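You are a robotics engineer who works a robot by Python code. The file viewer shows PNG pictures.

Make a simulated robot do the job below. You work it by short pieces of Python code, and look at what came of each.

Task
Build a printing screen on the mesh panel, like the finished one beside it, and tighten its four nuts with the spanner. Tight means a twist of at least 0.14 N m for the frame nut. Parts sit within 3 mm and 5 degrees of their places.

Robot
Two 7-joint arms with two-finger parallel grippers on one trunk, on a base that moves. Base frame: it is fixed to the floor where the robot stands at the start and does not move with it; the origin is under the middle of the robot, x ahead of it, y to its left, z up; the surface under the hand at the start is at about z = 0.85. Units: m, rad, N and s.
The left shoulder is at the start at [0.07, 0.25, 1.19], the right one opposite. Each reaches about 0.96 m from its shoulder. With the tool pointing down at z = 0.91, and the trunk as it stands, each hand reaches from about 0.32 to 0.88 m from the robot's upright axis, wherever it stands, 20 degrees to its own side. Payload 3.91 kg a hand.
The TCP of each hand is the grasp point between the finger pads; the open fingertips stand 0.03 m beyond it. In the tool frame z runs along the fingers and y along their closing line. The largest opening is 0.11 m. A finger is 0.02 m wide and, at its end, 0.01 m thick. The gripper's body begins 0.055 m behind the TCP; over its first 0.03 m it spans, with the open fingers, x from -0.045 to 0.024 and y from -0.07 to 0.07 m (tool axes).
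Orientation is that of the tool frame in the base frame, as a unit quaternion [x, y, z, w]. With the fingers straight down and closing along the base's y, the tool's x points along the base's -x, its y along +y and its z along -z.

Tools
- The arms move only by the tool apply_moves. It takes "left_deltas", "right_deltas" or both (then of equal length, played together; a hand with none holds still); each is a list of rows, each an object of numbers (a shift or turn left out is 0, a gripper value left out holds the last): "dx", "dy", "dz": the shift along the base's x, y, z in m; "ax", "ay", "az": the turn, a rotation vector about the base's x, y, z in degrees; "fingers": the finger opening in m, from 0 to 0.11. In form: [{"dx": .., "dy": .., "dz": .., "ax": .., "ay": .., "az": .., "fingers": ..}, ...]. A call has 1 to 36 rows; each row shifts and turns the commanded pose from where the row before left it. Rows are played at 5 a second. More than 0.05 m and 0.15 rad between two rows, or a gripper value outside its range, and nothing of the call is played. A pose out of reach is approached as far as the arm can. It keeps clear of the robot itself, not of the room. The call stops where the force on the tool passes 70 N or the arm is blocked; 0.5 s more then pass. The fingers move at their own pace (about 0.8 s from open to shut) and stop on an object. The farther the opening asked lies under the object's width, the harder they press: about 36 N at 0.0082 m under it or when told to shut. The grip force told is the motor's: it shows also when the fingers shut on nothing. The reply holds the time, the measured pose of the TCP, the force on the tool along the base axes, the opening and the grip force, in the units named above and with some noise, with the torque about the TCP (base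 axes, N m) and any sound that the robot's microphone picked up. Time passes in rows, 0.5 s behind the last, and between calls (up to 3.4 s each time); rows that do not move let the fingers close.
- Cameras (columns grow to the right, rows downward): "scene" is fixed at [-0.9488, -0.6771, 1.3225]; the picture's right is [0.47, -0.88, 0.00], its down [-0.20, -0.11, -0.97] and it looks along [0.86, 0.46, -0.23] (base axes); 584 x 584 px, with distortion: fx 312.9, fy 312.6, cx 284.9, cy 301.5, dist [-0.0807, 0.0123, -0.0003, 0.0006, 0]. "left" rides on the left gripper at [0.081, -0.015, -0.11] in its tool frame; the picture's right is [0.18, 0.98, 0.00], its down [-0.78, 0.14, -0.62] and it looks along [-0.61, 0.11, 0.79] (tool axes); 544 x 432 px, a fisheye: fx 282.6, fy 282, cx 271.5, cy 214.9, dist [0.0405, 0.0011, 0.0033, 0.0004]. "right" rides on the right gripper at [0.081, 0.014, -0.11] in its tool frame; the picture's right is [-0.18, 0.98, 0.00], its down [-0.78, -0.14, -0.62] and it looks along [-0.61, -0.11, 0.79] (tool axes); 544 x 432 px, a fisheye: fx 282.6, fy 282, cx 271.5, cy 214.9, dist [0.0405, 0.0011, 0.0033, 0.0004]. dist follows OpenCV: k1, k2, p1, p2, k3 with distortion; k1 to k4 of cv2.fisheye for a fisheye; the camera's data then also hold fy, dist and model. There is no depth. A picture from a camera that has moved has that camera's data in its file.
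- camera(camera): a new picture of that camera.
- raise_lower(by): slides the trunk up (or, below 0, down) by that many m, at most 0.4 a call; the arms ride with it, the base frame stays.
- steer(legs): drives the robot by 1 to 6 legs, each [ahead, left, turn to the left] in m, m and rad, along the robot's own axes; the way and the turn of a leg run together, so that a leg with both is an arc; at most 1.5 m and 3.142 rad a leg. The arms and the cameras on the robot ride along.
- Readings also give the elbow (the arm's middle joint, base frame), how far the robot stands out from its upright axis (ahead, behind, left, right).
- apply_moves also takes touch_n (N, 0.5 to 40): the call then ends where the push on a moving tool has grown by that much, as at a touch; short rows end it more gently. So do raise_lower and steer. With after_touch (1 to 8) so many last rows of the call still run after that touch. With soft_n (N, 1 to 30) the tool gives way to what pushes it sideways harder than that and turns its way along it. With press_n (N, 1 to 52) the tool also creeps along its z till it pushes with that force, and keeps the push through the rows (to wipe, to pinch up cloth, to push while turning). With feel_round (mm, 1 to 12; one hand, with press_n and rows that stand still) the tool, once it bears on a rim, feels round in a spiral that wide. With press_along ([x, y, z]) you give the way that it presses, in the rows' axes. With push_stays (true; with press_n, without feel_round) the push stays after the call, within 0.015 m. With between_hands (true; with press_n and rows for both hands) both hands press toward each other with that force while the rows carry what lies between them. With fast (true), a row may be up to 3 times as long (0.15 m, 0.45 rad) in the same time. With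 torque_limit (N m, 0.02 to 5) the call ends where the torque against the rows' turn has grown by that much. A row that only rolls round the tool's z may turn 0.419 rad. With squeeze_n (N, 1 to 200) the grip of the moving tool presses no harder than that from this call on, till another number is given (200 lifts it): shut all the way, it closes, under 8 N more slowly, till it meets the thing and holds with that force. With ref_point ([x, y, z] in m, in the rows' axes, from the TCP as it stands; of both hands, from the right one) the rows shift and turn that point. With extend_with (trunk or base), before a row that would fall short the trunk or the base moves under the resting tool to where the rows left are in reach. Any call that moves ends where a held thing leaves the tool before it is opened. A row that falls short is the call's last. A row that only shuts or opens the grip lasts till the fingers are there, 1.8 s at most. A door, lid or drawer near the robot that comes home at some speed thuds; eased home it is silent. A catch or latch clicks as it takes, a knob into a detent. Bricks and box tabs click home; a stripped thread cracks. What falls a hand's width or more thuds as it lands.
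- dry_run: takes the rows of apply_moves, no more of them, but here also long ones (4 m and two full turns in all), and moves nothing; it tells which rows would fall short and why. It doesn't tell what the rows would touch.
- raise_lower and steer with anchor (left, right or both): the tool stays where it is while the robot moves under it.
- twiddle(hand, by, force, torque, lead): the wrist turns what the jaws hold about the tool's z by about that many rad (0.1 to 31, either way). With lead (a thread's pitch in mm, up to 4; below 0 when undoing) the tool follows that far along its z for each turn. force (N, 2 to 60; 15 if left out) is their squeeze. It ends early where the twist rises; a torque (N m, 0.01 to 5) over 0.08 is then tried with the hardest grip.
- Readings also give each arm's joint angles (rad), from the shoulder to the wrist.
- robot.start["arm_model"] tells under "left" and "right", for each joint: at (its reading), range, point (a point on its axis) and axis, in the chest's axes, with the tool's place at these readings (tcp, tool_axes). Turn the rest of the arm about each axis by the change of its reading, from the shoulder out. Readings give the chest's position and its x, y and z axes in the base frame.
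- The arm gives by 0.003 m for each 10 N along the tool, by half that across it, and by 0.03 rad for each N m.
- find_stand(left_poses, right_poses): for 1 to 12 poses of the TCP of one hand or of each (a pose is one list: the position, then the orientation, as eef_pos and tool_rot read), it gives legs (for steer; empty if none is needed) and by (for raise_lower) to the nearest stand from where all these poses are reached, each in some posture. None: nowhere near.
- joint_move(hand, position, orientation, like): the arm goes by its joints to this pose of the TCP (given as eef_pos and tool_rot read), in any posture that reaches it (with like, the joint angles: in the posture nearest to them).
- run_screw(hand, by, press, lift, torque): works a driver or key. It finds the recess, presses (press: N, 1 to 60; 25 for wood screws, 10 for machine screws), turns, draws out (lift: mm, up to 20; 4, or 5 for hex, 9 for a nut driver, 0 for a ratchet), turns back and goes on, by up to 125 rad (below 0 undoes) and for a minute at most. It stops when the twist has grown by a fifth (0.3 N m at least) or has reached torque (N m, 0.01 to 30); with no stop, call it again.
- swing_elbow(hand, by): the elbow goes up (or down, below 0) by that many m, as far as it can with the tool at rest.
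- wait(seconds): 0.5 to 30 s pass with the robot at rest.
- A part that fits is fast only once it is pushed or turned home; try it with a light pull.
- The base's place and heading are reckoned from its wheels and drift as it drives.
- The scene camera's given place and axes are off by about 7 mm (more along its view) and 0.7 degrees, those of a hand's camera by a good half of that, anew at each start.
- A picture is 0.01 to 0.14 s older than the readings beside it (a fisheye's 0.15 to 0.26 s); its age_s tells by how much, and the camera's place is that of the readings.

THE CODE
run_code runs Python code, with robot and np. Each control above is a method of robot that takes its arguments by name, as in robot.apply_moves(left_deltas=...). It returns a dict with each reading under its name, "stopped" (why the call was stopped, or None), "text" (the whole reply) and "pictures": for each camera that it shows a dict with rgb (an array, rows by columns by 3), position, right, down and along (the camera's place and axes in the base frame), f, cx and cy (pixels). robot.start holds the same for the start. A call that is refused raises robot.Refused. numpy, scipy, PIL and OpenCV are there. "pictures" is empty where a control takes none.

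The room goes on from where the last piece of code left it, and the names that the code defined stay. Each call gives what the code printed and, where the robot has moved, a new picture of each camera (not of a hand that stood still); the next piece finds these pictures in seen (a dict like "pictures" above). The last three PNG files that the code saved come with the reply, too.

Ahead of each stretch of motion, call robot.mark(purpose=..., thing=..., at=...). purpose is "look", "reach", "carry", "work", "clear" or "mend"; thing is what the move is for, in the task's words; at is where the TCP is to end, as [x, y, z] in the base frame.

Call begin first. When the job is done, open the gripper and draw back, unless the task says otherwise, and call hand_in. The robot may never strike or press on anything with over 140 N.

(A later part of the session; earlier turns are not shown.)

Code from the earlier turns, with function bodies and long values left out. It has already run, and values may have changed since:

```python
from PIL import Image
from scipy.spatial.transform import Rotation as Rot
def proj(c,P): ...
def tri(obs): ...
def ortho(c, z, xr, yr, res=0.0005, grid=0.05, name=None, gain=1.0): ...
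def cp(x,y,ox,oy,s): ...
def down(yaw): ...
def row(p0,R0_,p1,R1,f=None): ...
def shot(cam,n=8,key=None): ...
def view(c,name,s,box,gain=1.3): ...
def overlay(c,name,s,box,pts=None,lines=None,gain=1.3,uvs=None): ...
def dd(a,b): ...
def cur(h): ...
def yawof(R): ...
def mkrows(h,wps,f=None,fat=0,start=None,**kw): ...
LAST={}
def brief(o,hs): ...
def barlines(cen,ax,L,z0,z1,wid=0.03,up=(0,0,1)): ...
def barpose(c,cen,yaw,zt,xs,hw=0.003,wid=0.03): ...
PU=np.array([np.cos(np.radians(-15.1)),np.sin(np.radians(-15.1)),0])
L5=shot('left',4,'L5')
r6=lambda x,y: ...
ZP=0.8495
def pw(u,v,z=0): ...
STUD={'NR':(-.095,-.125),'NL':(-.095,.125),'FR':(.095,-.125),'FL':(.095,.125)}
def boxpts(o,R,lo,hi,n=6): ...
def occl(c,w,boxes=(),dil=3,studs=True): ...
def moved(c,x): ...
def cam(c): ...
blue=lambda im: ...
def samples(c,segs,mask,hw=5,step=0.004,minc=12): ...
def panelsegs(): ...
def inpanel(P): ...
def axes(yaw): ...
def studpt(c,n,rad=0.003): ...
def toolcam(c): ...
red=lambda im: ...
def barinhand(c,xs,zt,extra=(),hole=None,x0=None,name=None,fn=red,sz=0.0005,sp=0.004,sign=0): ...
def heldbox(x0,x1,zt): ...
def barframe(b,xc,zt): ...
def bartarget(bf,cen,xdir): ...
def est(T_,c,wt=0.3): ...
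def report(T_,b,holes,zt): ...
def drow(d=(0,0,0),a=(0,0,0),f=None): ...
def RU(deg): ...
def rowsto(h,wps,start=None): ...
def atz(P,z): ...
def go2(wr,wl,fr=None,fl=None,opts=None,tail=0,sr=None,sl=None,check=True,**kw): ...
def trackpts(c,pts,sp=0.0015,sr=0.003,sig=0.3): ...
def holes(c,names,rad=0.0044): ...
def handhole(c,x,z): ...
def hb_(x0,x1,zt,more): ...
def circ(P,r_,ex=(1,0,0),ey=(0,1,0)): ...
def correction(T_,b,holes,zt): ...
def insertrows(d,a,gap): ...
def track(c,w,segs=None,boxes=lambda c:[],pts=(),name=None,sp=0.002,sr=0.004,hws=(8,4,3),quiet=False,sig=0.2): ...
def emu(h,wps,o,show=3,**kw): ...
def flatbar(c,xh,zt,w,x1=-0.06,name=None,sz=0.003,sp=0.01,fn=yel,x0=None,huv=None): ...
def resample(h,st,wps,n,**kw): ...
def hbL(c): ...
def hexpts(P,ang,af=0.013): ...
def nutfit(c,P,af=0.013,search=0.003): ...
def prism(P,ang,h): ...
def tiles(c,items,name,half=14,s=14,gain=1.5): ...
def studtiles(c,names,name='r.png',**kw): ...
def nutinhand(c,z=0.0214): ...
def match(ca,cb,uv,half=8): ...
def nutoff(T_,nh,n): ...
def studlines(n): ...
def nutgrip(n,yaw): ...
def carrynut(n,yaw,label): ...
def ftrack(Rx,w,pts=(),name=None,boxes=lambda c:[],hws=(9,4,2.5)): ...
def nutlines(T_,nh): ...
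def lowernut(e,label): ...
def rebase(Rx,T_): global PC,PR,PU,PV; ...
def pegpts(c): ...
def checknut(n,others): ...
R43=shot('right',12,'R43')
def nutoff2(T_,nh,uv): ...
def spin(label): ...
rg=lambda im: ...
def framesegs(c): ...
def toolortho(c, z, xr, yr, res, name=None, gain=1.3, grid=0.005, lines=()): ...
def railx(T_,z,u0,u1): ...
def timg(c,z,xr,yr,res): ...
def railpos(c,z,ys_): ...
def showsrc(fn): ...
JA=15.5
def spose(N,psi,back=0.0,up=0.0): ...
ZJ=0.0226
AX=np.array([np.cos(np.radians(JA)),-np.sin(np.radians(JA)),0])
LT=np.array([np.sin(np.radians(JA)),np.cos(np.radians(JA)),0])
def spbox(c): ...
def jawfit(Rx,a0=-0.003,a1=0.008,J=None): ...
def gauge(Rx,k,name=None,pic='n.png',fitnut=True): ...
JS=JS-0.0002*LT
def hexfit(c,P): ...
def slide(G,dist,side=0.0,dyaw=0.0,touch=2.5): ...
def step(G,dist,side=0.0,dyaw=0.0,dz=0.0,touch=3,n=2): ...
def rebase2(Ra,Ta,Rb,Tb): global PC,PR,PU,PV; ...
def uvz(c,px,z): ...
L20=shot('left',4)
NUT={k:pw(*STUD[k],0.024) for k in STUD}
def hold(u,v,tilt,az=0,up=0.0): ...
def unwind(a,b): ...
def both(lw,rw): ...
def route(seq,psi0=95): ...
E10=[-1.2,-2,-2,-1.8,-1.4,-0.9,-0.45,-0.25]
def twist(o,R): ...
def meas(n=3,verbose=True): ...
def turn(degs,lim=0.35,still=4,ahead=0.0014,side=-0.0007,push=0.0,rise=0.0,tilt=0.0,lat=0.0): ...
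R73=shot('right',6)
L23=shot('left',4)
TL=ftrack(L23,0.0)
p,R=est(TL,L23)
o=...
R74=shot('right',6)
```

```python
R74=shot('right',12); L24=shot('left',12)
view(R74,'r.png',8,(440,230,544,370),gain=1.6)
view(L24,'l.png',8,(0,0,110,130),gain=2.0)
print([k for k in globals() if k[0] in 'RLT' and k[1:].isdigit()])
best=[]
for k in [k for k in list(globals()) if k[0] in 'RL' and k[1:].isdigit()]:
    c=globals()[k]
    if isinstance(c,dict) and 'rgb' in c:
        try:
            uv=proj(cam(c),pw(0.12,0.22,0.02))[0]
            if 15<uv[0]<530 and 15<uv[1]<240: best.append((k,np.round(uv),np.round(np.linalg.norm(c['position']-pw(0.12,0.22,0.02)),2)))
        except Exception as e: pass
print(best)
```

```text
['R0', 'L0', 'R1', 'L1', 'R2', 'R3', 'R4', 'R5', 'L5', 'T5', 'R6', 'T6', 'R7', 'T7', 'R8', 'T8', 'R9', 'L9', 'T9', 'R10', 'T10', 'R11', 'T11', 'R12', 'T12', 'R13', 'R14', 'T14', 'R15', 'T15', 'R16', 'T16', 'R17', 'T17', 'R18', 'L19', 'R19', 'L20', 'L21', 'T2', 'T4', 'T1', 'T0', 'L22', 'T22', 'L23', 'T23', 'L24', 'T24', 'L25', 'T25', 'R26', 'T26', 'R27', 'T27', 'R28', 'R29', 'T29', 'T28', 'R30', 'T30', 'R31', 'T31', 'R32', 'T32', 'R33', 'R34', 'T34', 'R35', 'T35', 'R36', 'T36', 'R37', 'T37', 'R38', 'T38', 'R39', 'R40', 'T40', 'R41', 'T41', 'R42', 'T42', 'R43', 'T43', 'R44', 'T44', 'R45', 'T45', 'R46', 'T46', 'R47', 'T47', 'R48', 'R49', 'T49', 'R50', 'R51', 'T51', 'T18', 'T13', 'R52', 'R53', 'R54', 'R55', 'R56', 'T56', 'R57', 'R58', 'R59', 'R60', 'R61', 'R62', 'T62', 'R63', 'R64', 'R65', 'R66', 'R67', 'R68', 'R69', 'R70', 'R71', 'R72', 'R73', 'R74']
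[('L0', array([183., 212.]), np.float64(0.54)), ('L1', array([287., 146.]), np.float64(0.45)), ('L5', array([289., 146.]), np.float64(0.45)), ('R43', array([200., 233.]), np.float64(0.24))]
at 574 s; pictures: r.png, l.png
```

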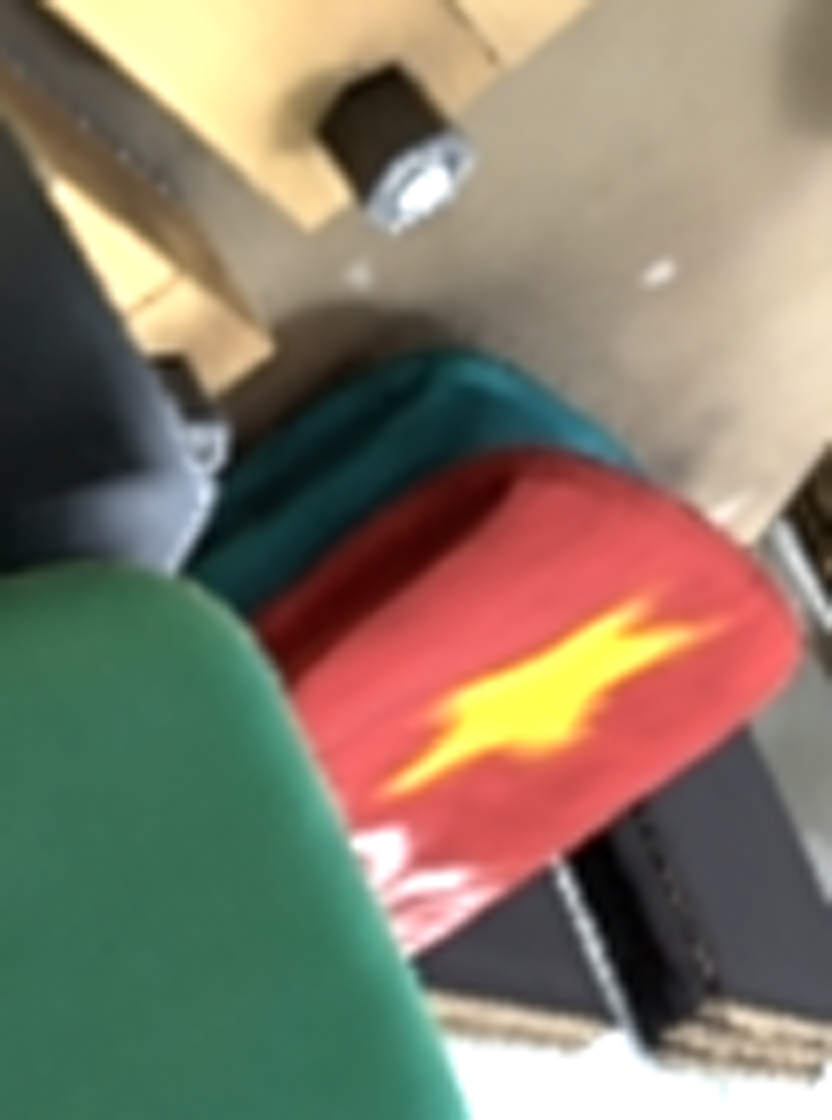

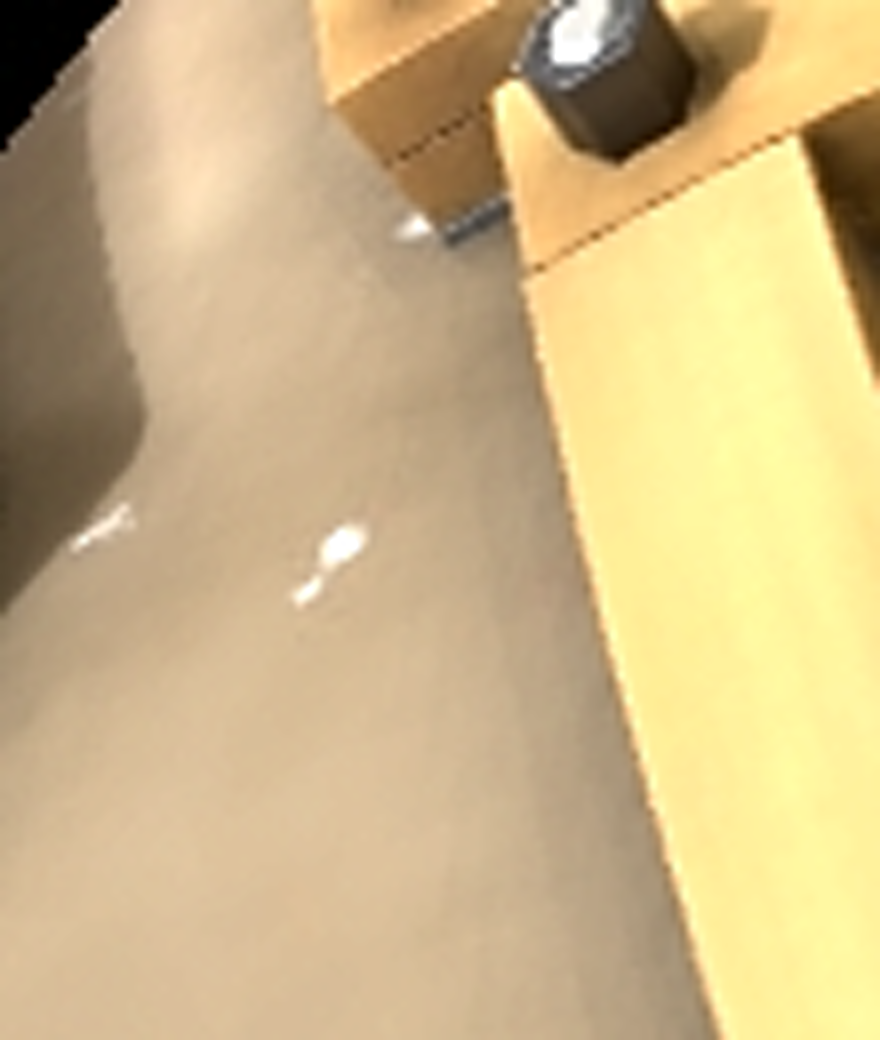

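```python
c74=cam(R74)
print('teal corner on shelf',uvz(c74,cp(455,350,440,230,8),-0.003))
P,e=tri([(c74,np.array(cp(795,650,440,230,8))),(cam(L20),np.array([104.,51.]))]); print('red near-left top corner',inpanel(P),e)
for z in (0.03,0.04,0.05): print('red near-right top corner',z,uvz(c74,cp(535,480,440,230,8),z))
print('shadow corner',uvz(TL,cp(145,430,0,0,8),-0.003))
Image.fromarray(np.vstack([ortho(cam(k_),0.885,(0.6,0.95),(-0.3,0.15),res=0.0008,gain=1.5) for k_ in (L5,R43)])).save('o.png')
print(NUT)
```

```text
teal corner on shelf [ 0.1176  0.2459 -0.003 ]
red near-left top corner [0.1052 0.3929 0.0296] [array([ 0.1, -0.2]), array([-0.4,  0. ])]
red near-right top corner 0.03 [0.1159 0.2294 0.03  ]
red near-right top corner 0.04 [0.1132 0.2041 0.04  ]
red near-right top corner 0.05 [0.1105 0.1789 0.05  ]
shadow corner [ 0.128   0.2016 -0.003 ]
{'NR': array([ 0.4927, -0.3836,  0.8735]), 'NL': array([ 0.5707, -0.1461,  0.8735]), 'FR': array([ 0.6732, -0.4429,  0.8735]), 'FL': array([ 0.7512, -0.2054,  0.8735])}
at 574 s; pictures: o.png
```

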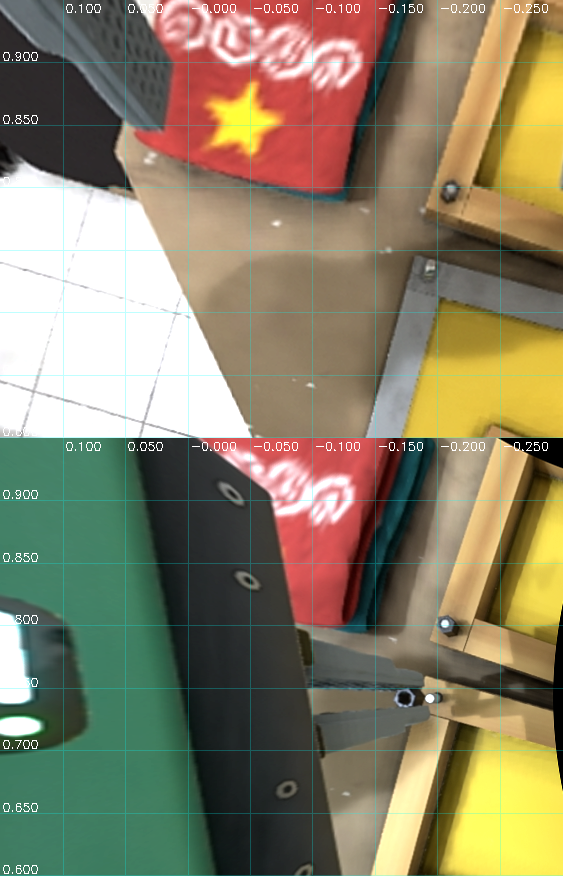

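```python
HJ=0.0070; TILT=3.0
def spose(N,psi,back=0.0,up=0.0,tilt=None):
    a=np.array([np.cos(np.radians(psi+180+JA)),np.sin(np.radians(psi+180+JA)),0])
    R=Rot.from_rotvec(np.cross([0,0,1],a)*np.radians(TILT if tilt is None else tilt))*down(psi)
    return np.array(N)+[0,0,HJ+up]-back*a-R.apply(JS),R
pl,Rl=est(TL,L23)
LF=np.array([pl+Rl.apply([x,y,z]) for x in (-.0105,0,.0105) for y in (-.011,0,.011) for z in (.0335,.02,.005,-.01,-.03)])
print('left finger max u',max(inpanel(q)[0] for q in LF))
for psi in (176,180.5,185):
    p,R=spose(NUT['FL'],psi,0.017); ring=p+R.apply([-0.077,0,0.025])
    print(psi,'tcp',np.round(inpanel(p),3),'ring',np.round(inpanel(ring),3),'gap to left fingers',np.linalg.norm(LF-ring,axis=1).min()-0.011,'tips z',min(inpanel(p+R.apply([x,y,0.0335]))[2] for x in (-.01,.01) for y in (-.0165,.0165)))
p0,R0=cur('right')
for sh in (0,0.02,0.035):
    w=[(atz(p0,0.95),R0),(pw(0.1,0,0.1),down(100))]+[(a_-sh*PU,b_) for a_,b_ in [spose(NUT['FL'],180.5,0.017,0.03),spose(NUT['FL'],180.5,0.017),spose(NUT['FL'],180.5),spose(NUT['FL'],150),spose(NUT['FL'],120),spose(NUT['FL'],90),spose(NUT['FL'],75)]]
    print(sh,robot.dry_run(right_deltas=rowsto('right',w))['text'])
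```

```text
left finger max u -0.07729588546691897
176 tcp [0.009 0.096 0.06 ] ring [-0.067  0.076  0.039] gap to left fingers 0.013175778022107072 tips z 0.026125480487339647
180.5 tcp [0.012 0.089 0.06 ] ring [-0.062  0.064  0.039] gap to left fingers 0.006610995704097386 tips z 0.026125480487339647
185 tcp [0.015 0.083 0.06 ] ring [-0.057  0.052  0.039] gap to left fingers 0.009570299866583514 tips z 0.026125480487339647
0 every row is in reach
0.02 every row is in reach
0.035 every row is in reach
at 574 s; pictures: scene
```

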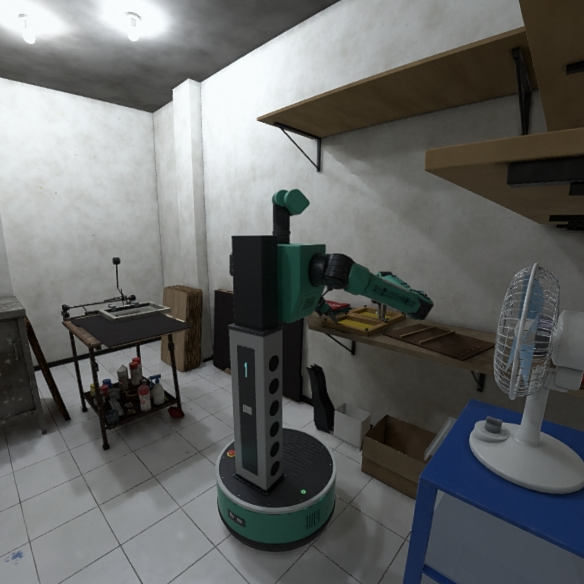

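```python
TILT=4.0
def leave(unload=1.5):
    """waypoints that ease the load, slide the jaw off and rise"""
    p,R=cur('right'); n=p+R.apply(JS+0.0014*AX-0.0006*LT); Q=Rot.from_euler('z',unload,degrees=True); p1=n+Q.apply(p-n); R1=Q*R
    a=R1.apply(AX); a[2]=0; rows=[row(p,R,p1,R1),drow(-a*0.003),drow(-a*0.006),drow(-a*0.005+[0,0,0.004]),drow(-a*0.002+[0,0,0.012])]
    return rows,(p1-a*0.016+[0,0,0.016],R1)
def transfer(k,psi,via,label,prev):
    rows,st=leave()
    robot.mark(purpose='carry',thing='spanner off the %s nut, to the %s nut'%(prev,label),at=[float(x) for x in spose(NUT[k],psi,0.019,0.02)[0]])
    hv=spose(NUT[k],psi,0.019,0.02)
    rows+=mkrows('right',[(atz(st[0],0.95),st[1])]+via+[(hv[0]+[0,0,0.02],hv[1]),hv],start=st,v=0.028,w=0.14,smooth=0.015)
    print(len(rows),'rows'); return rows
rows=transfer('FL',180.5,[(pw(0.085,0.03,0.103),down(125))],'far-left','far-right')
print(robot.dry_run(right_deltas=rows[:36])['text'])
p,R=cur('right')
for r_ in rows:
    p=p+[r_.get('dx',0),r_.get('dy',0),r_.get('dz',0)]; R=Rot.from_rotvec(np.radians([r_.get('ax',0),r_.get('ay',0),r_.get('az',0)]))*R
    print(np.round(inpanel(p),3),np.round(yawof(R)[0]),np.round(inpanel(p+R.apply([-0.077,0,0.025])),3))
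```

```text
28 rows
every row is in reach
[ 0.147 -0.07   0.061] 27.0 [ 0.202 -0.015  0.038]
[ 0.149 -0.067  0.061] 27.0 [ 0.203 -0.012  0.038]
[ 0.152 -0.062  0.061] 27.0 [ 0.206 -0.007  0.038]
[ 0.154 -0.058  0.065] 27.0 [ 0.209 -0.003  0.042]
[ 0.155 -0.056  0.077] 27.0 [ 0.21  -0.001  0.054]
[ 0.155 -0.056  0.088] 27.0 [ 0.21  -0.001  0.065]
[ 0.153 -0.053  0.1  ] 30.0 [0.205 0.005 0.077]
[ 0.148 -0.047  0.101] 38.0 [0.191 0.018 0.077]
[ 0.142 -0.04   0.101] 45.0 [0.177 0.03  0.078]
[ 0.137 -0.033  0.101] 53.0 [0.161 0.04  0.078]
[ 0.131 -0.026  0.101] 61.0 [0.146 0.05  0.078]
[ 0.125 -0.019  0.102] 68.0 [0.13  0.058 0.078]
[ 0.12  -0.013  0.102] 76.0 [0.114 0.064 0.078]
[ 0.114 -0.006  0.102] 84.0 [0.098 0.07  0.078]
[0.109 0.001 0.102] 92.0 [0.083 0.073 0.078]
[0.103 0.008 0.102] 99.0 [0.068 0.076 0.078]
[0.098 0.014 0.103] 107.0 [0.053 0.077 0.078]
[0.092 0.021 0.103] 115.0 [0.04  0.077 0.078]
[0.087 0.028 0.103] 123.0 [0.027 0.077 0.078]
[0.078 0.036 0.103] 130.0 [0.012 0.076 0.078]
[0.068 0.044 0.103] 138.0 [-0.003  0.075  0.079]
[0.057 0.052 0.102] 146.0 [-0.017  0.073  0.079]
[0.047 0.06  0.102] 153.0 [-0.03   0.071  0.08 ]
[0.036 0.068 0.102] 161.0 [-0.042  0.068  0.08 ]
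[0.026 0.076 0.102] 169.0 [-0.051  0.066  0.081]
[0.016 0.084 0.102] 177.0 [-0.06   0.064  0.081]
[0.011 0.088 0.092] -179.0 [-0.064  0.063  0.072]
[0.01  0.088 0.082] -179.0 [-0.064  0.063  0.062]
at 574 s; pictures: scene
```

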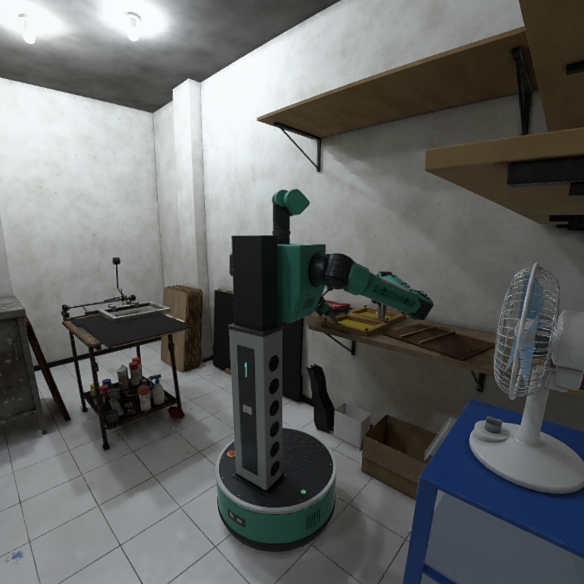

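```python
def transfer(k,psi,via,label,prev):
    rows,st=leave()
    hv=spose(NUT[k],psi,0.0165,0.018)
    robot.mark(purpose='carry',thing='spanner off the %s nut, to the %s nut'%(prev,label),at=[float(x) for x in hv[0]])
    rows+=mkrows('right',[(atz(st[0],0.95),st[1])]+via+[(hv[0]+[0,0,0.02],hv[1]),hv],start=st,v=0.028,w=0.14,smooth=0.015)
    print(len(rows),'rows'); return rows
rows=transfer('FL',180.5,[(pw(0.085,0.03,0.103),down(125))],'far-left','far-right')
t=robot.dry_run(right_deltas=rows)['text']; print(t)
if 'every row' in t:
    o=robot.apply_moves(right_deltas=rows); brief(o,['right'])
    R75=shot('right',6); G75=gauge(R75,'FL',name='t.png')
```

```text
28 rows
every row is in reach
t 580.4 stopped: None
   left_still pressing with 10
   right joints allow a turn about the tool's z of [5.061, -1.047]
  right pose [ 0.6635 -0.2117  0.9292] ypr [-179.37    3.88   -0.83] read [0.6638, -0.2116, 0.9286] F [-0.7, 0.1, -0.5] T [0.0, 0.01, 0.01] w 0.0127 g 36.3
   q [1.239, 0.48, -1.349, 1.841, 1.358, -1.747, -1.976] elbow [0.5148, -0.5376, 1.0738]
track: n 179 med 0.11 corr mm/mrad [0.4 0.8 1.9 2.  8.5 5.8] sd [0.11 0.3  0.53 2.93 1.65 0.64] bias 0.02 {0: (49, -0.02), 2: (43, -0.03), 3: (38, -0.0), 5: (15, 0.03), 7: (34, 0.04)} pts []
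tool [ 0.6639 -0.2109  0.9312] yaw -179.03 | nut [ 0.7503 -0.2057  0.884 ] ang 47.5 af 13.2 e 0.030 | ahead 14.15 side 2.76 top-below-jawtop 17.77 | yaw needs +1.0 | jaw [ 6.32 -7.4  -0.54 -0.33  0.79]
at 580 s; pictures: scene, right, t.png, n.png
```

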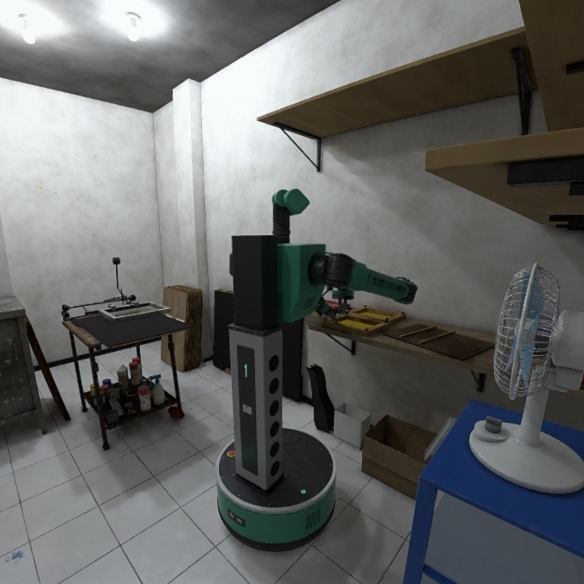

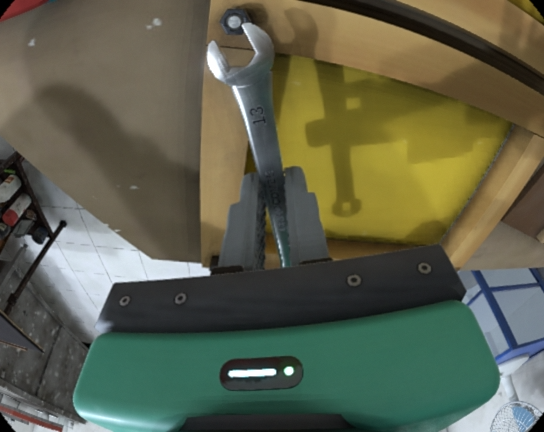

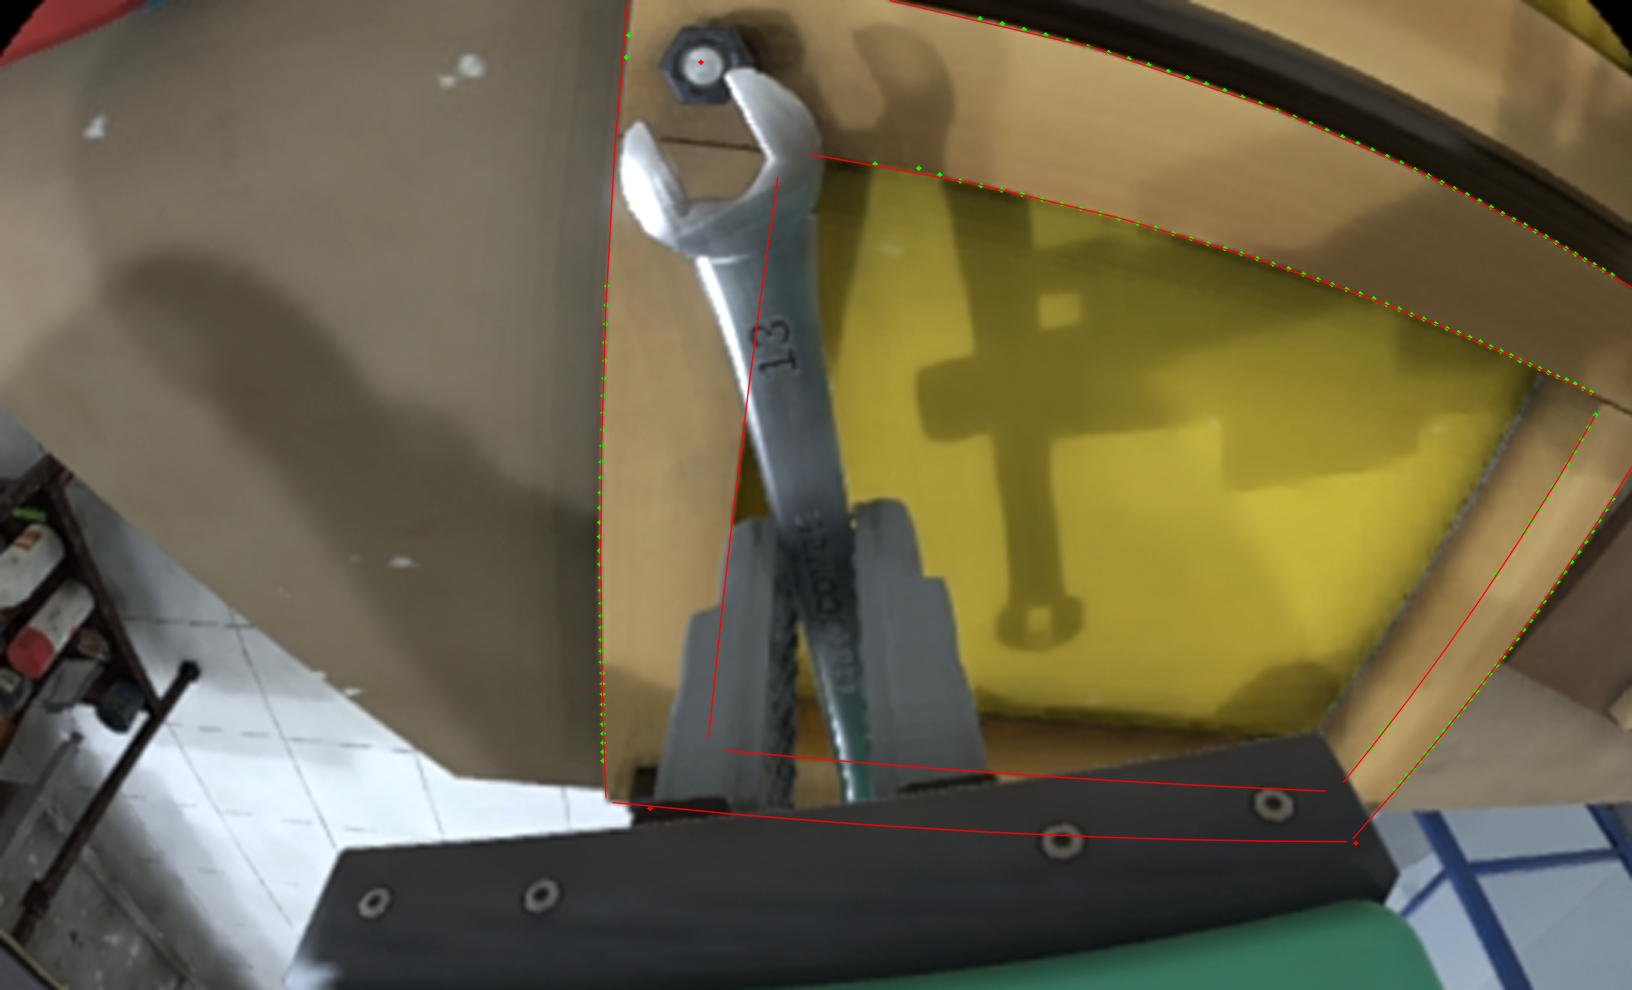

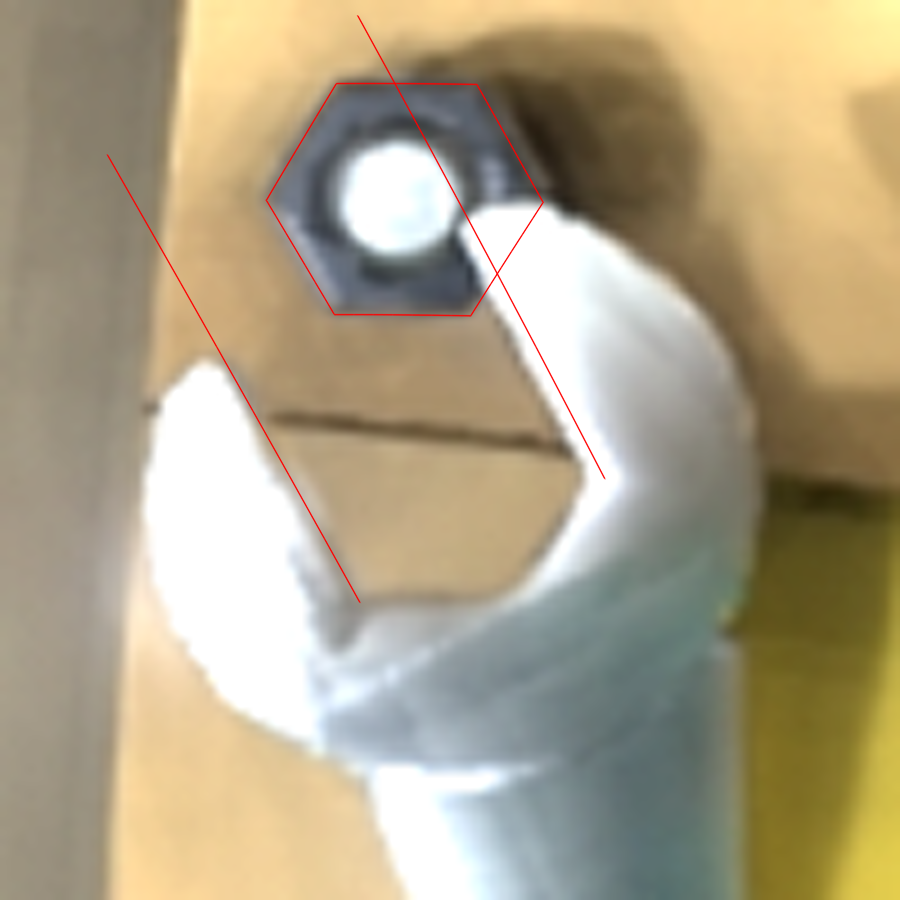

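```python
JS=JS-0.00054*LT
def gauge(Rx,k,name=None,pic='n.png'):
    T_=ftrack(Rx,0.0127,boxes=spbox,name=name); p,R=est(T_,Rx)
    N,ang,af,e=hexfit(T_,atz(pw(*STUD[k]),ZP+0.0345))
    pt,Rt=T_['tool']; Nt=Rt.T@(N-pt); d=Nt-JS; p=pt+Rt@JS-R.apply(JS)
    a=Rt@AX; psi=np.degrees(np.arctan2(a[1],a[0]))-180-JA; psi=(psi+90)%360-90; need=((ang+30-180-JA-psi)+30)%60-30
    jf=jawfit(Rx); tips=min((p+R.apply([x,y,0.0335]))[2] for x in (-.01,.01) for y in (-.0165,.0165))-ZP-0.024
    print('tool',np.round(p,4),'yaw %.2f'%psi,'| nut',np.round(N,4),'ang %.1f af %.1f e %.3f'%(ang,af*1e3,e),'| ahead %.2f side %.2f top-below-jawtop %.2f fingertips over wood %.1f | yaw needs %+.1f'%(d@AX*1e3,d@LT*1e3,(Nt[2]-ZJ)*1e3,tips*1e3,need),'| jaw',jf)
    if pic:
        J=atz(JS,ZJ); L=[[pt+Rt@(J+a*AX+sg*0.0067*LT) for a in (-0.004,0.022)] for sg in (1,-1)]
        overlay(T_,pic,9,(190,0,290,100),lines=[hexpts(N,ang)]+L,gain=1.4)
    return dict(T=T_,p=p,R=R,N=N,ang=ang,psi=psi,need=need,Nt=Nt,ahead=d@AX,side=d@LT,jc=jf[2]*1e-3)
G75=gauge(R75,'FL',pic=None)
L25=shot('left',4); TL=ftrack(L25,0.0); view(L25,'l.png',3,(140,20,420,280),gain=1.4)
psi=G75['psi']+G75['need']; N=atz(G75['N'],ZP+0.024)
pl,Rl=est(TL,L25); LF=np.array([pl+Rl.apply([x,y,z]) for x in (-.0105,0,.0105) for y in (-.011,0,.011) for z in (.0335,.02,.005,-.01,-.03)])
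p,R=spose(N,psi,0.018); print('ring gap',np.linalg.norm(LF-(p+R.apply([-0.077,0,0.025])),axis=1).min()-0.011)
overlay(TL,'l.png',3,(140,20,420,280),lines=[circ(G75['p']+G75['R'].apply([-0.077,-0.0005,0.021]),0.0105),circ(p+R.apply([-0.077,0,0.021]),0.0105)],gain=1.4)
```

```text
track: n 179 med 0.11 corr mm/mrad [0.4 0.8 1.9 2.  8.5 5.8] sd [0.11 0.3  0.53 2.93 1.65 0.64] bias 0.02 {0: (49, -0.02), 2: (43, -0.03), 3: (38, -0.0), 5: (15, 0.03), 7: (34, 0.04)} pts []
tool [ 0.6637 -0.2109  0.9307] yaw 180.96 | nut [ 0.7503 -0.2057  0.884 ] ang 47.5 af 13.2 e 0.030 | ahead 14.15 side 3.30 top-below-jawtop 17.77 fingertips over wood 22.9 | yaw needs +1.0 | jaw [ 6.86 -7.05 -0.1  -0.34  6.49]
track: n 196 med 0.09 corr mm/mrad [-1.9  0.8 -0.9  5.2 -0.2  6.3] sd [0.1  0.17 0.34 2.05 2.09 0.6 ] bias 0.06 {0: (1, -0.93), 1: (25, -0.02), 3: (47, 0.02), 4: (45, 0.01), 5: (18, 0.07), 6: (40, -0.01), 7: (20, 0.05)} pts []
ring gap 0.005439275882264789
at 580 s; pictures: l.png
```

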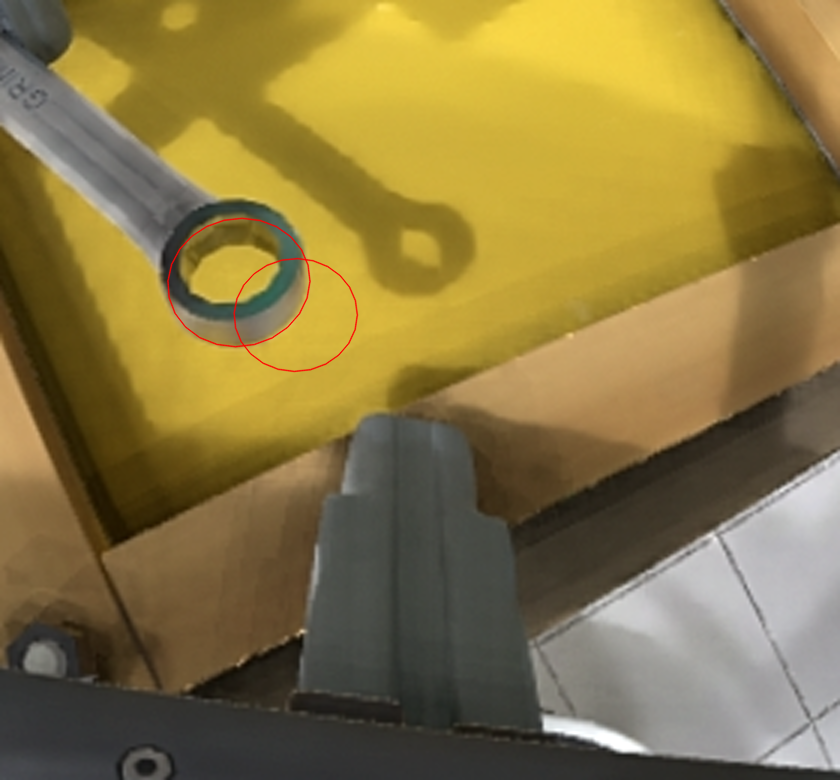

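```python
def lower(G,label):
    psi=G['psi']+G['need']; N=atz(G['N'],ZP+0.024)
    robot.mark(purpose='carry',thing='spanner onto the %s nut'%label,at=[float(x) for x in spose(N,psi)[0]])
    W=[spose(N,psi,b,u) for b,u in ((0.0172,0.012),(0.0182,0.006),(0.0182,0.0015),(0.017,0.0),(0.0157,0))]
    rows=rowsto('right',W,start=(G['p'],G['R']))
    o=robot.apply_moves(right_deltas=rows,touch_n=3); brief(o,['right']); return o
o=lower(G75,'far-left')
R76=shot('right',6); G76=gauge(R76,'FL')
```

```text
t 581.9 stopped: None
   left_still pressing with 10
   right joints allow a turn about the tool's z of [5.061, -0.873]
  right pose [ 0.6621 -0.2174  0.9094] ypr [-178.43    3.78   -1.24] read [0.6616, -0.2187, 0.9092] F [0.1, -0.9, 0.5] T [-0.02, -0.02, -0.01] w 0.0127 g 35.9
   q [1.215, 0.494, -1.372, 1.841, 1.323, -1.721, -2.007] elbow [0.5051, -0.5421, 1.0682]
track: n 184 med 0.1 corr mm/mrad [-1.4  0.2 -1.3 -1.9  3.1  6.5] sd [0.07 0.16 0.36 2.14 1.67 0.58] bias -0.0 {0: (48, -0.04), 1: (9, 0.06), 2: (36, -0.04), 3: (46, 0.03), 5: (16, 0.03), 7: (29, 0.03)} pts []
tool [ 0.6606 -0.2173  0.908 ] yaw 181.89 | nut [ 0.7503 -0.2053  0.884 ] ang 46.1 af 13.1 e 0.039 | ahead 17.16 side -1.15 top-below-jawtop -4.99 fingertips over wood 0.1 | yaw needs -1.3 | jaw [ 6.9  -6.57  0.17 -0.27 -4.2 ]
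at 582 s; pictures: scene, right, n.png
```

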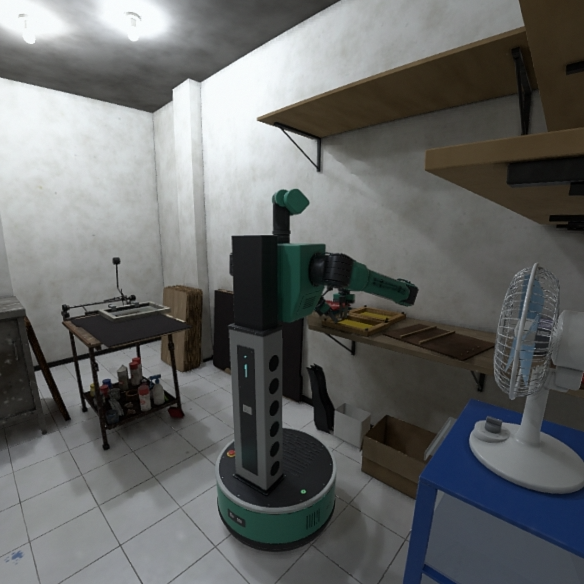

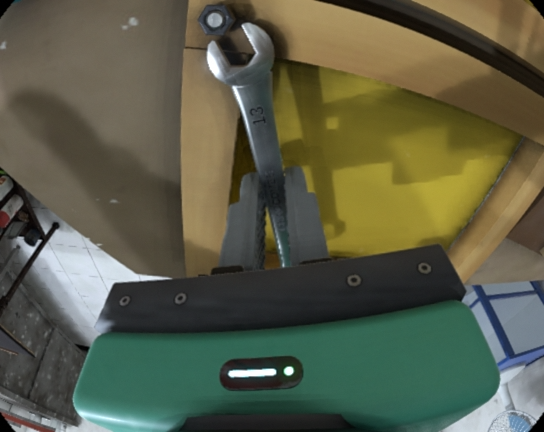

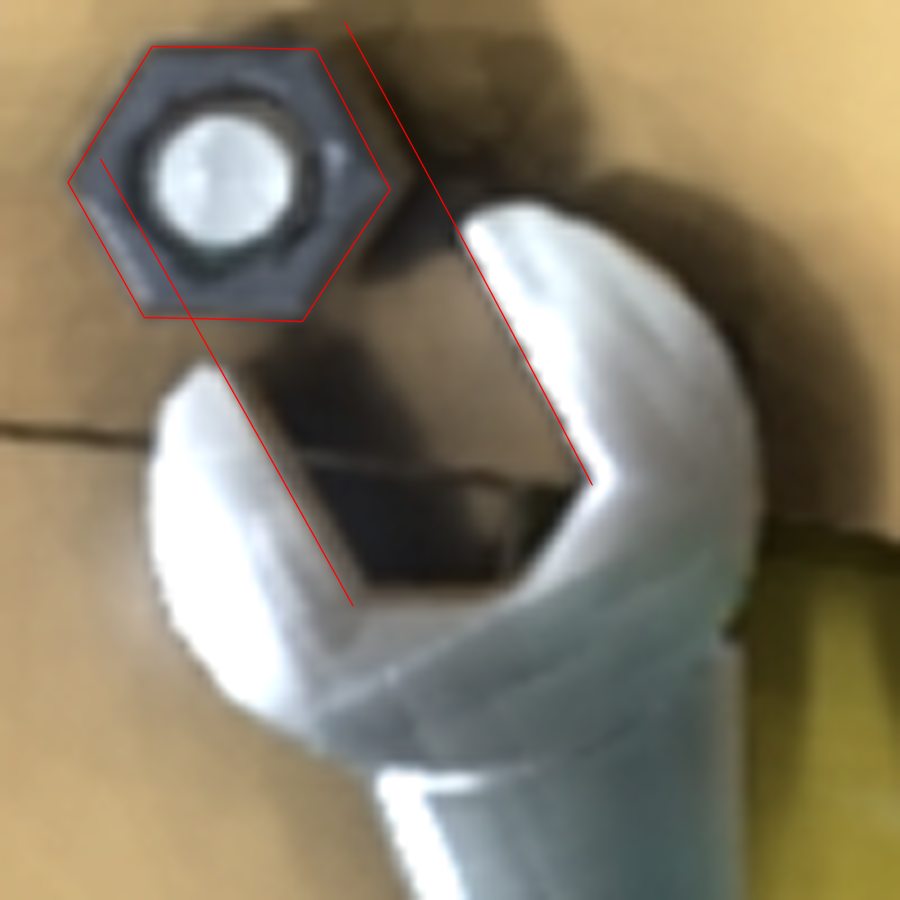

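```python
o=step(G76,0.0026,-0.0012,-0.6,0.003,touch=None,n=3)
R77=shot('right',6); G77=gauge(R77,'FL')
```

```text
t 582.9 stopped: None
   left_still pressing with 10
   right joints allow a turn about the tool's z of [5.061, -1.047]
  right pose [ 0.6648 -0.2153  0.9138] ypr [-178.87    3.78   -1.29] read [0.664, -0.2152, 0.9143] F [-0.1, 0.3, -0.7] T [0.0, 0.01, 0.01] w 0.0127 g 35.7
   q [1.22, 0.485, -1.365, 1.834, 1.33, -1.73, -1.998] elbow [0.509, -0.5412, 1.0709]
track: n 181 med 0.11 corr mm/mrad [-0.4  0.9 -1.2  1.4  5.6  7.2] sd [0.08 0.21 0.44 2.6  1.68 0.56] bias 0.01 {0: (49, -0.01), 1: (1, -0.11), 2: (41, -0.02), 3: (44, 0.03), 5: (17, 0.07), 7: (29, -0.01)} pts []
tool [ 0.6642 -0.2144  0.9123] yaw 181.50 | nut [ 0.7498 -0.2057  0.884 ] ang 46.4 af 13.7 e 0.052 | ahead 12.58 side 0.04 top-below-jawtop -0.36 fingertips over wood 4.4 | yaw needs -0.6 | jaw [ 6.89 -6.4   0.24 -0.32 -6.9 ]
at 583 s; pictures: scene, right, n.png
```

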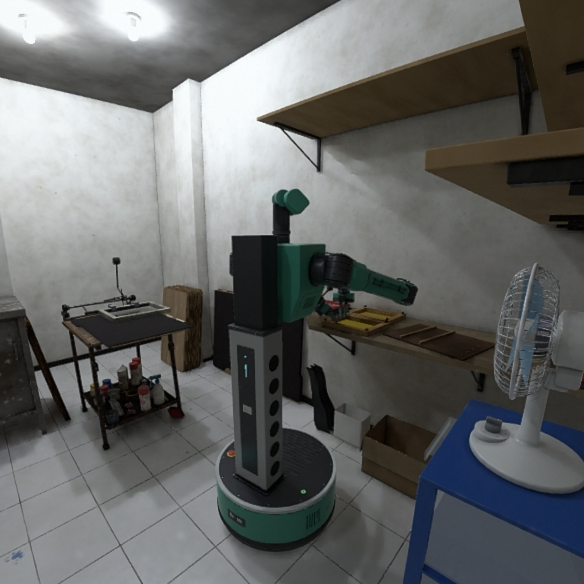

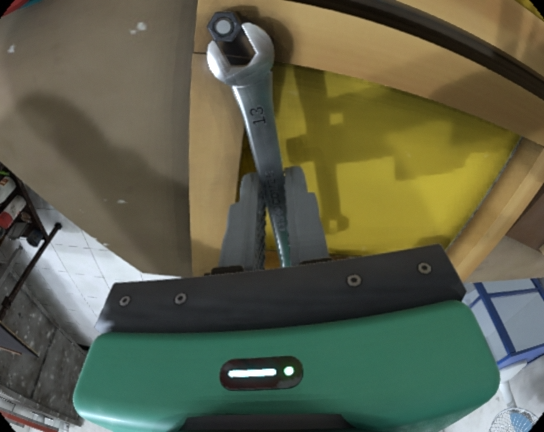

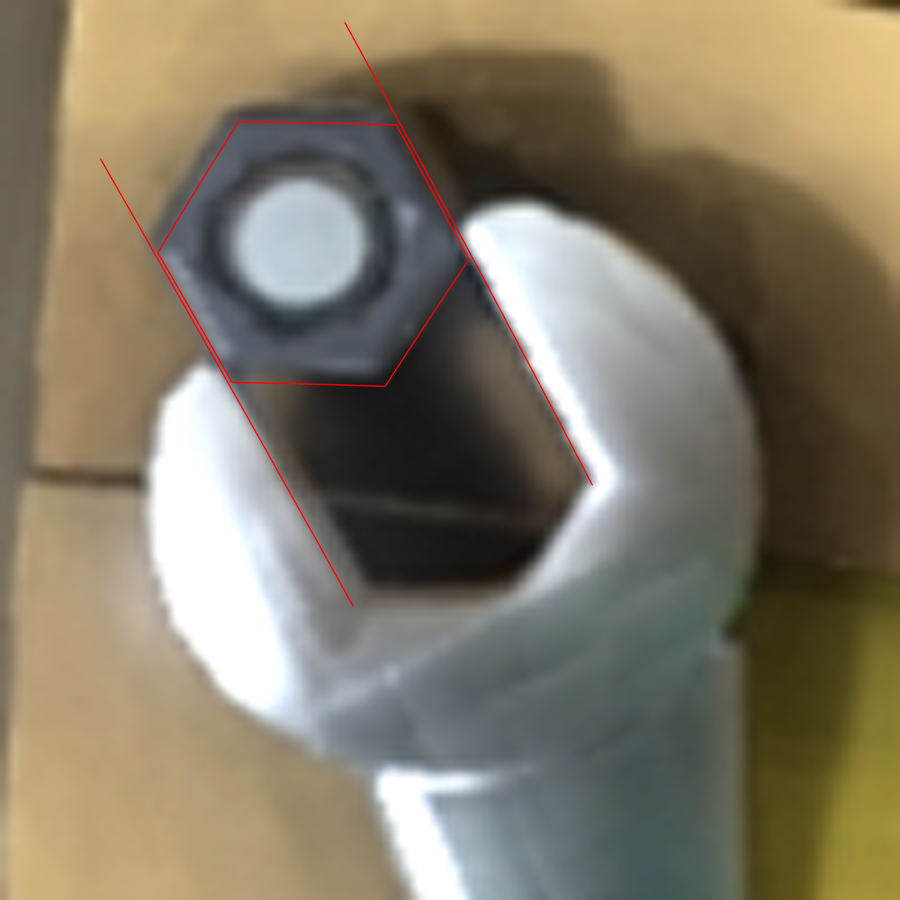

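```python
o=step(G77,0.0123,0.0,0,-0.0005,touch=4,n=6)
R78=shot('right',6); G78=gauge(R78,'FL')
```

```text
t 584.4 stopped: None
   left_still pressing with 10
   right joints allow a turn about the tool's z of [5.061, -0.873]
  right pose [ 0.6763 -0.2114  0.9119] ypr [-178.67    3.83   -1.19] read [0.6752, -0.2121, 0.9116] F [0.5, 1.3, -1.3] T [-0.01, 0.01, 0.07] w 0.0127 g 36.4
   q [1.225, 0.466, -1.367, 1.794, 1.328, -1.724, -2.021] elbow [0.5135, -0.5335, 1.0663]
track: n 175 med 0.14 corr mm/mrad [-1.7  0.1 -0.1  0.1  5.7  4. ] sd [0.08 0.21 0.47 2.72 1.95 0.57] bias -0.06 {0: (47, -0.01), 2: (49, -0.03), 3: (34, 0.09), 5: (16, 0.01), 7: (29, -0.0)} pts []
tool [ 0.6745 -0.2113  0.9115] yaw 181.53 | nut [ 0.7493 -0.2056  0.884 ] ang 44.7 af 14.2 e 0.051 | ahead 1.43 side -0.12 top-below-jawtop -0.44 fingertips over wood 3.6 | yaw needs -2.4 | jaw [ 6.89 -6.54  0.17 -0.04 -2.62]
at 584 s; pictures: scene, right, n.png
```

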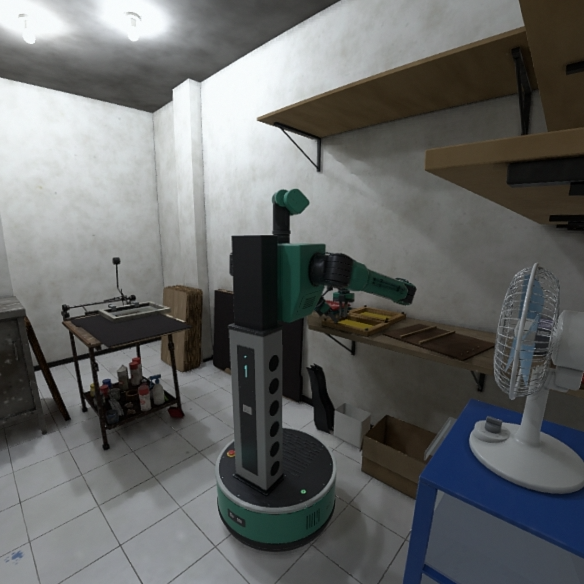

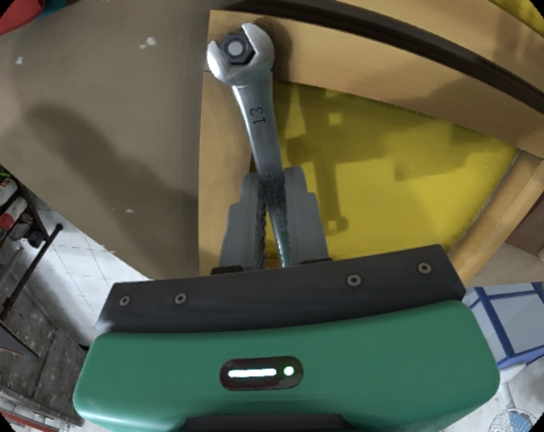

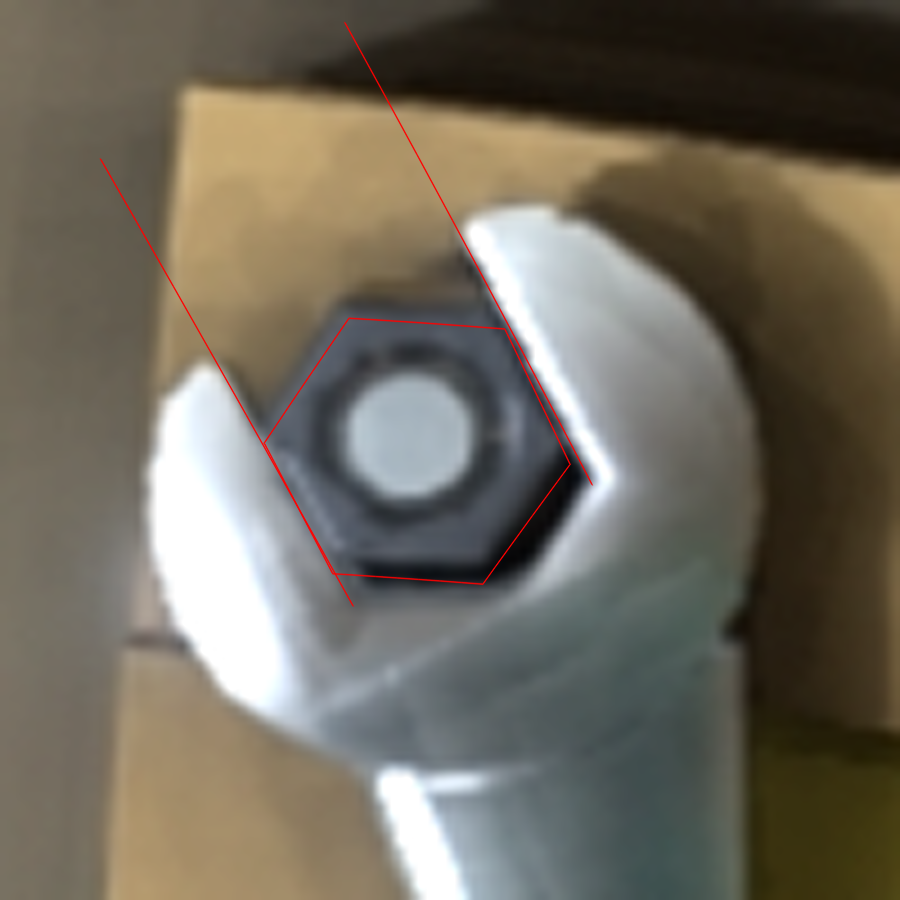

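```python
def prof(deg,vmax=3.0):
    tail=[1.0,0.6,0.3,0.15,0.15]; body=deg-sum(tail)
    n=max(1,int(np.ceil(body/vmax+0.6))); w=np.ones(n); 
    if n>2: w[0]=0.6; w[-1]=0.7
    return [-float(x) for x in list(w/w.sum()*body)+tail]
def swing(deg,ahead,fb=True,lim=0.35,push=0.0):
    lat=0.0
    if fb and 'F' in LAST:
        Fa,Fl=LAST['F']; lat=float(np.clip((Fl-0.5*max(LAST['tau'],0)/0.076)*0.00045,-0.001,0.001)); push+=float(np.clip(Fa*0.0002,-0.0006,0.0006))
    o=turn(prof(deg),lim=lim,still=3,ahead=ahead,side=0.0,lat=lat,push=push)
    R=cur('right')[1]; F=np.array(o.get('right_mean force',o['right_contact_force'])); LAST['F']=(F@R.apply(AX),F@R.apply(LT)); return o
print(prof(16),prof(8))
LAST.pop('F',None)
robot.mark(purpose='work',thing='tighten the far-left nut with the spanner',at=[float(x) for x in spose(NUT['FL'],G78['psi']-60)[0]])
for i in range(3):
    o=swing(16,0.0017,push=0.0005*(i==0))
    if o['stopped'] or LAST['tau']>0.09: break
R79=shot('right',6); G79=gauge(R79,'FL')
```

```text
[-1.5622641509433963, -2.6037735849056607, -2.6037735849056607, -2.6037735849056607, -2.6037735849056607, -1.8226415094339623, -1.0, -0.6, -0.3, -0.15, -0.15] [-1.5130434782608695, -2.5217391304347827, -1.7652173913043478, -1.0, -0.6, -0.3, -0.15, -0.15]
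t 587.3 stopped: None
   left_mean force [-0.59, -0.36, 9.77]
   left_still pressing with 10
   right_mean force [-0.91, -0.52, 0.14]
   right joints allow a turn about the tool's z of [4.712, -1.222]
  right pose [ 0.679  -0.1904  0.9133] ypr [165.12   3.81  -0.48] read [0.6777, -0.1909, 0.912] F [-1.3, -0.3, 0.0] T [-0.06, 0.0, -0.11] w 0.0127 g 35.9
   q [1.222, 0.421, -1.363, 1.773, 1.326, -1.723, -1.717] elbow [0.5208, -0.5202, 1.0649]
twist at nut -0.057 (wrist -0.11, lever 0.053) | F along jaw -0.9 across 0.5 up 0.1
t 590.6 stopped: None
   left_mean force [-0.72, -0.59, 9.38]
   left_still pressing with 10
   right_mean force [0.0, -0.3, -0.72]
   right joints allow a turn about the tool's z of [4.538, -1.571]
  right pose [ 0.685  -0.1709  0.9137] ypr [148.92   4.     0.87] read [0.6852, -0.1718, 0.9115] F [-0.2, -0.4, -0.7] T [0.0, -0.02, 0.05] w 0.0127 g 36.5
   q [1.204, 0.372, -1.335, 1.73, 1.314, -1.73, -1.44] elbow [0.5289, -0.5002, 1.0576]
twist at nut 0.070 (wrist 0.05, lever 0.020) | F along jaw 0.1 across 0.3 up -0.7
t 594.7 stopped: None
   left_mean force [-0.83, -0.91, 9.83]
   left_still pressing with 10
   right_mean force [2.0, -0.28, -0.76]
   right joints allow a turn about the tool's z of [4.189, -1.745]
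  right pose [ 0.6976 -0.1541  0.9113] ypr [133.29   3.45   1.96] read [0.6987, -0.1548, 0.9105] F [1.6, 0.1, -1.0] T [-0.01, -0.05, 0.21] w 0.0127 g 35.8
   q [1.19, 0.328, -1.309, 1.682, 1.29, -1.728, -1.183] elbow [0.5327, -0.4858, 1.0487]
twist at nut 0.121 (wrist 0.21, lever -0.089) | F along jaw 1.9 across -0.8 up -0.8
track: n 98 med 0.18 corr mm/mrad [-1.8  1.1 -0.5  0.3  4.6 11.4] sd [0.13 0.15 0.47 2.52 3.47 1.25] bias 0.06 {0: (9, 0.05), 1: (38, 0.05), 2: (2, 0.03), 3: (11, 0.07), 4: (25, -0.07), 6: (13, -1.85)} pts []
tool [ 0.6957 -0.153   0.9106] yaw 133.99 | nut [ 0.7501 -0.2041  0.884 ] ang 2.0 af 14.1 e 0.044 | ahead 0.87 side -0.15 top-below-jawtop -1.15 fingertips over wood 2.7 | yaw needs +2.5 | jaw [ 6.59 -7.13 -0.27 -0.36 -0.95]
at 595 s; pictures: scene, right, n.png
```

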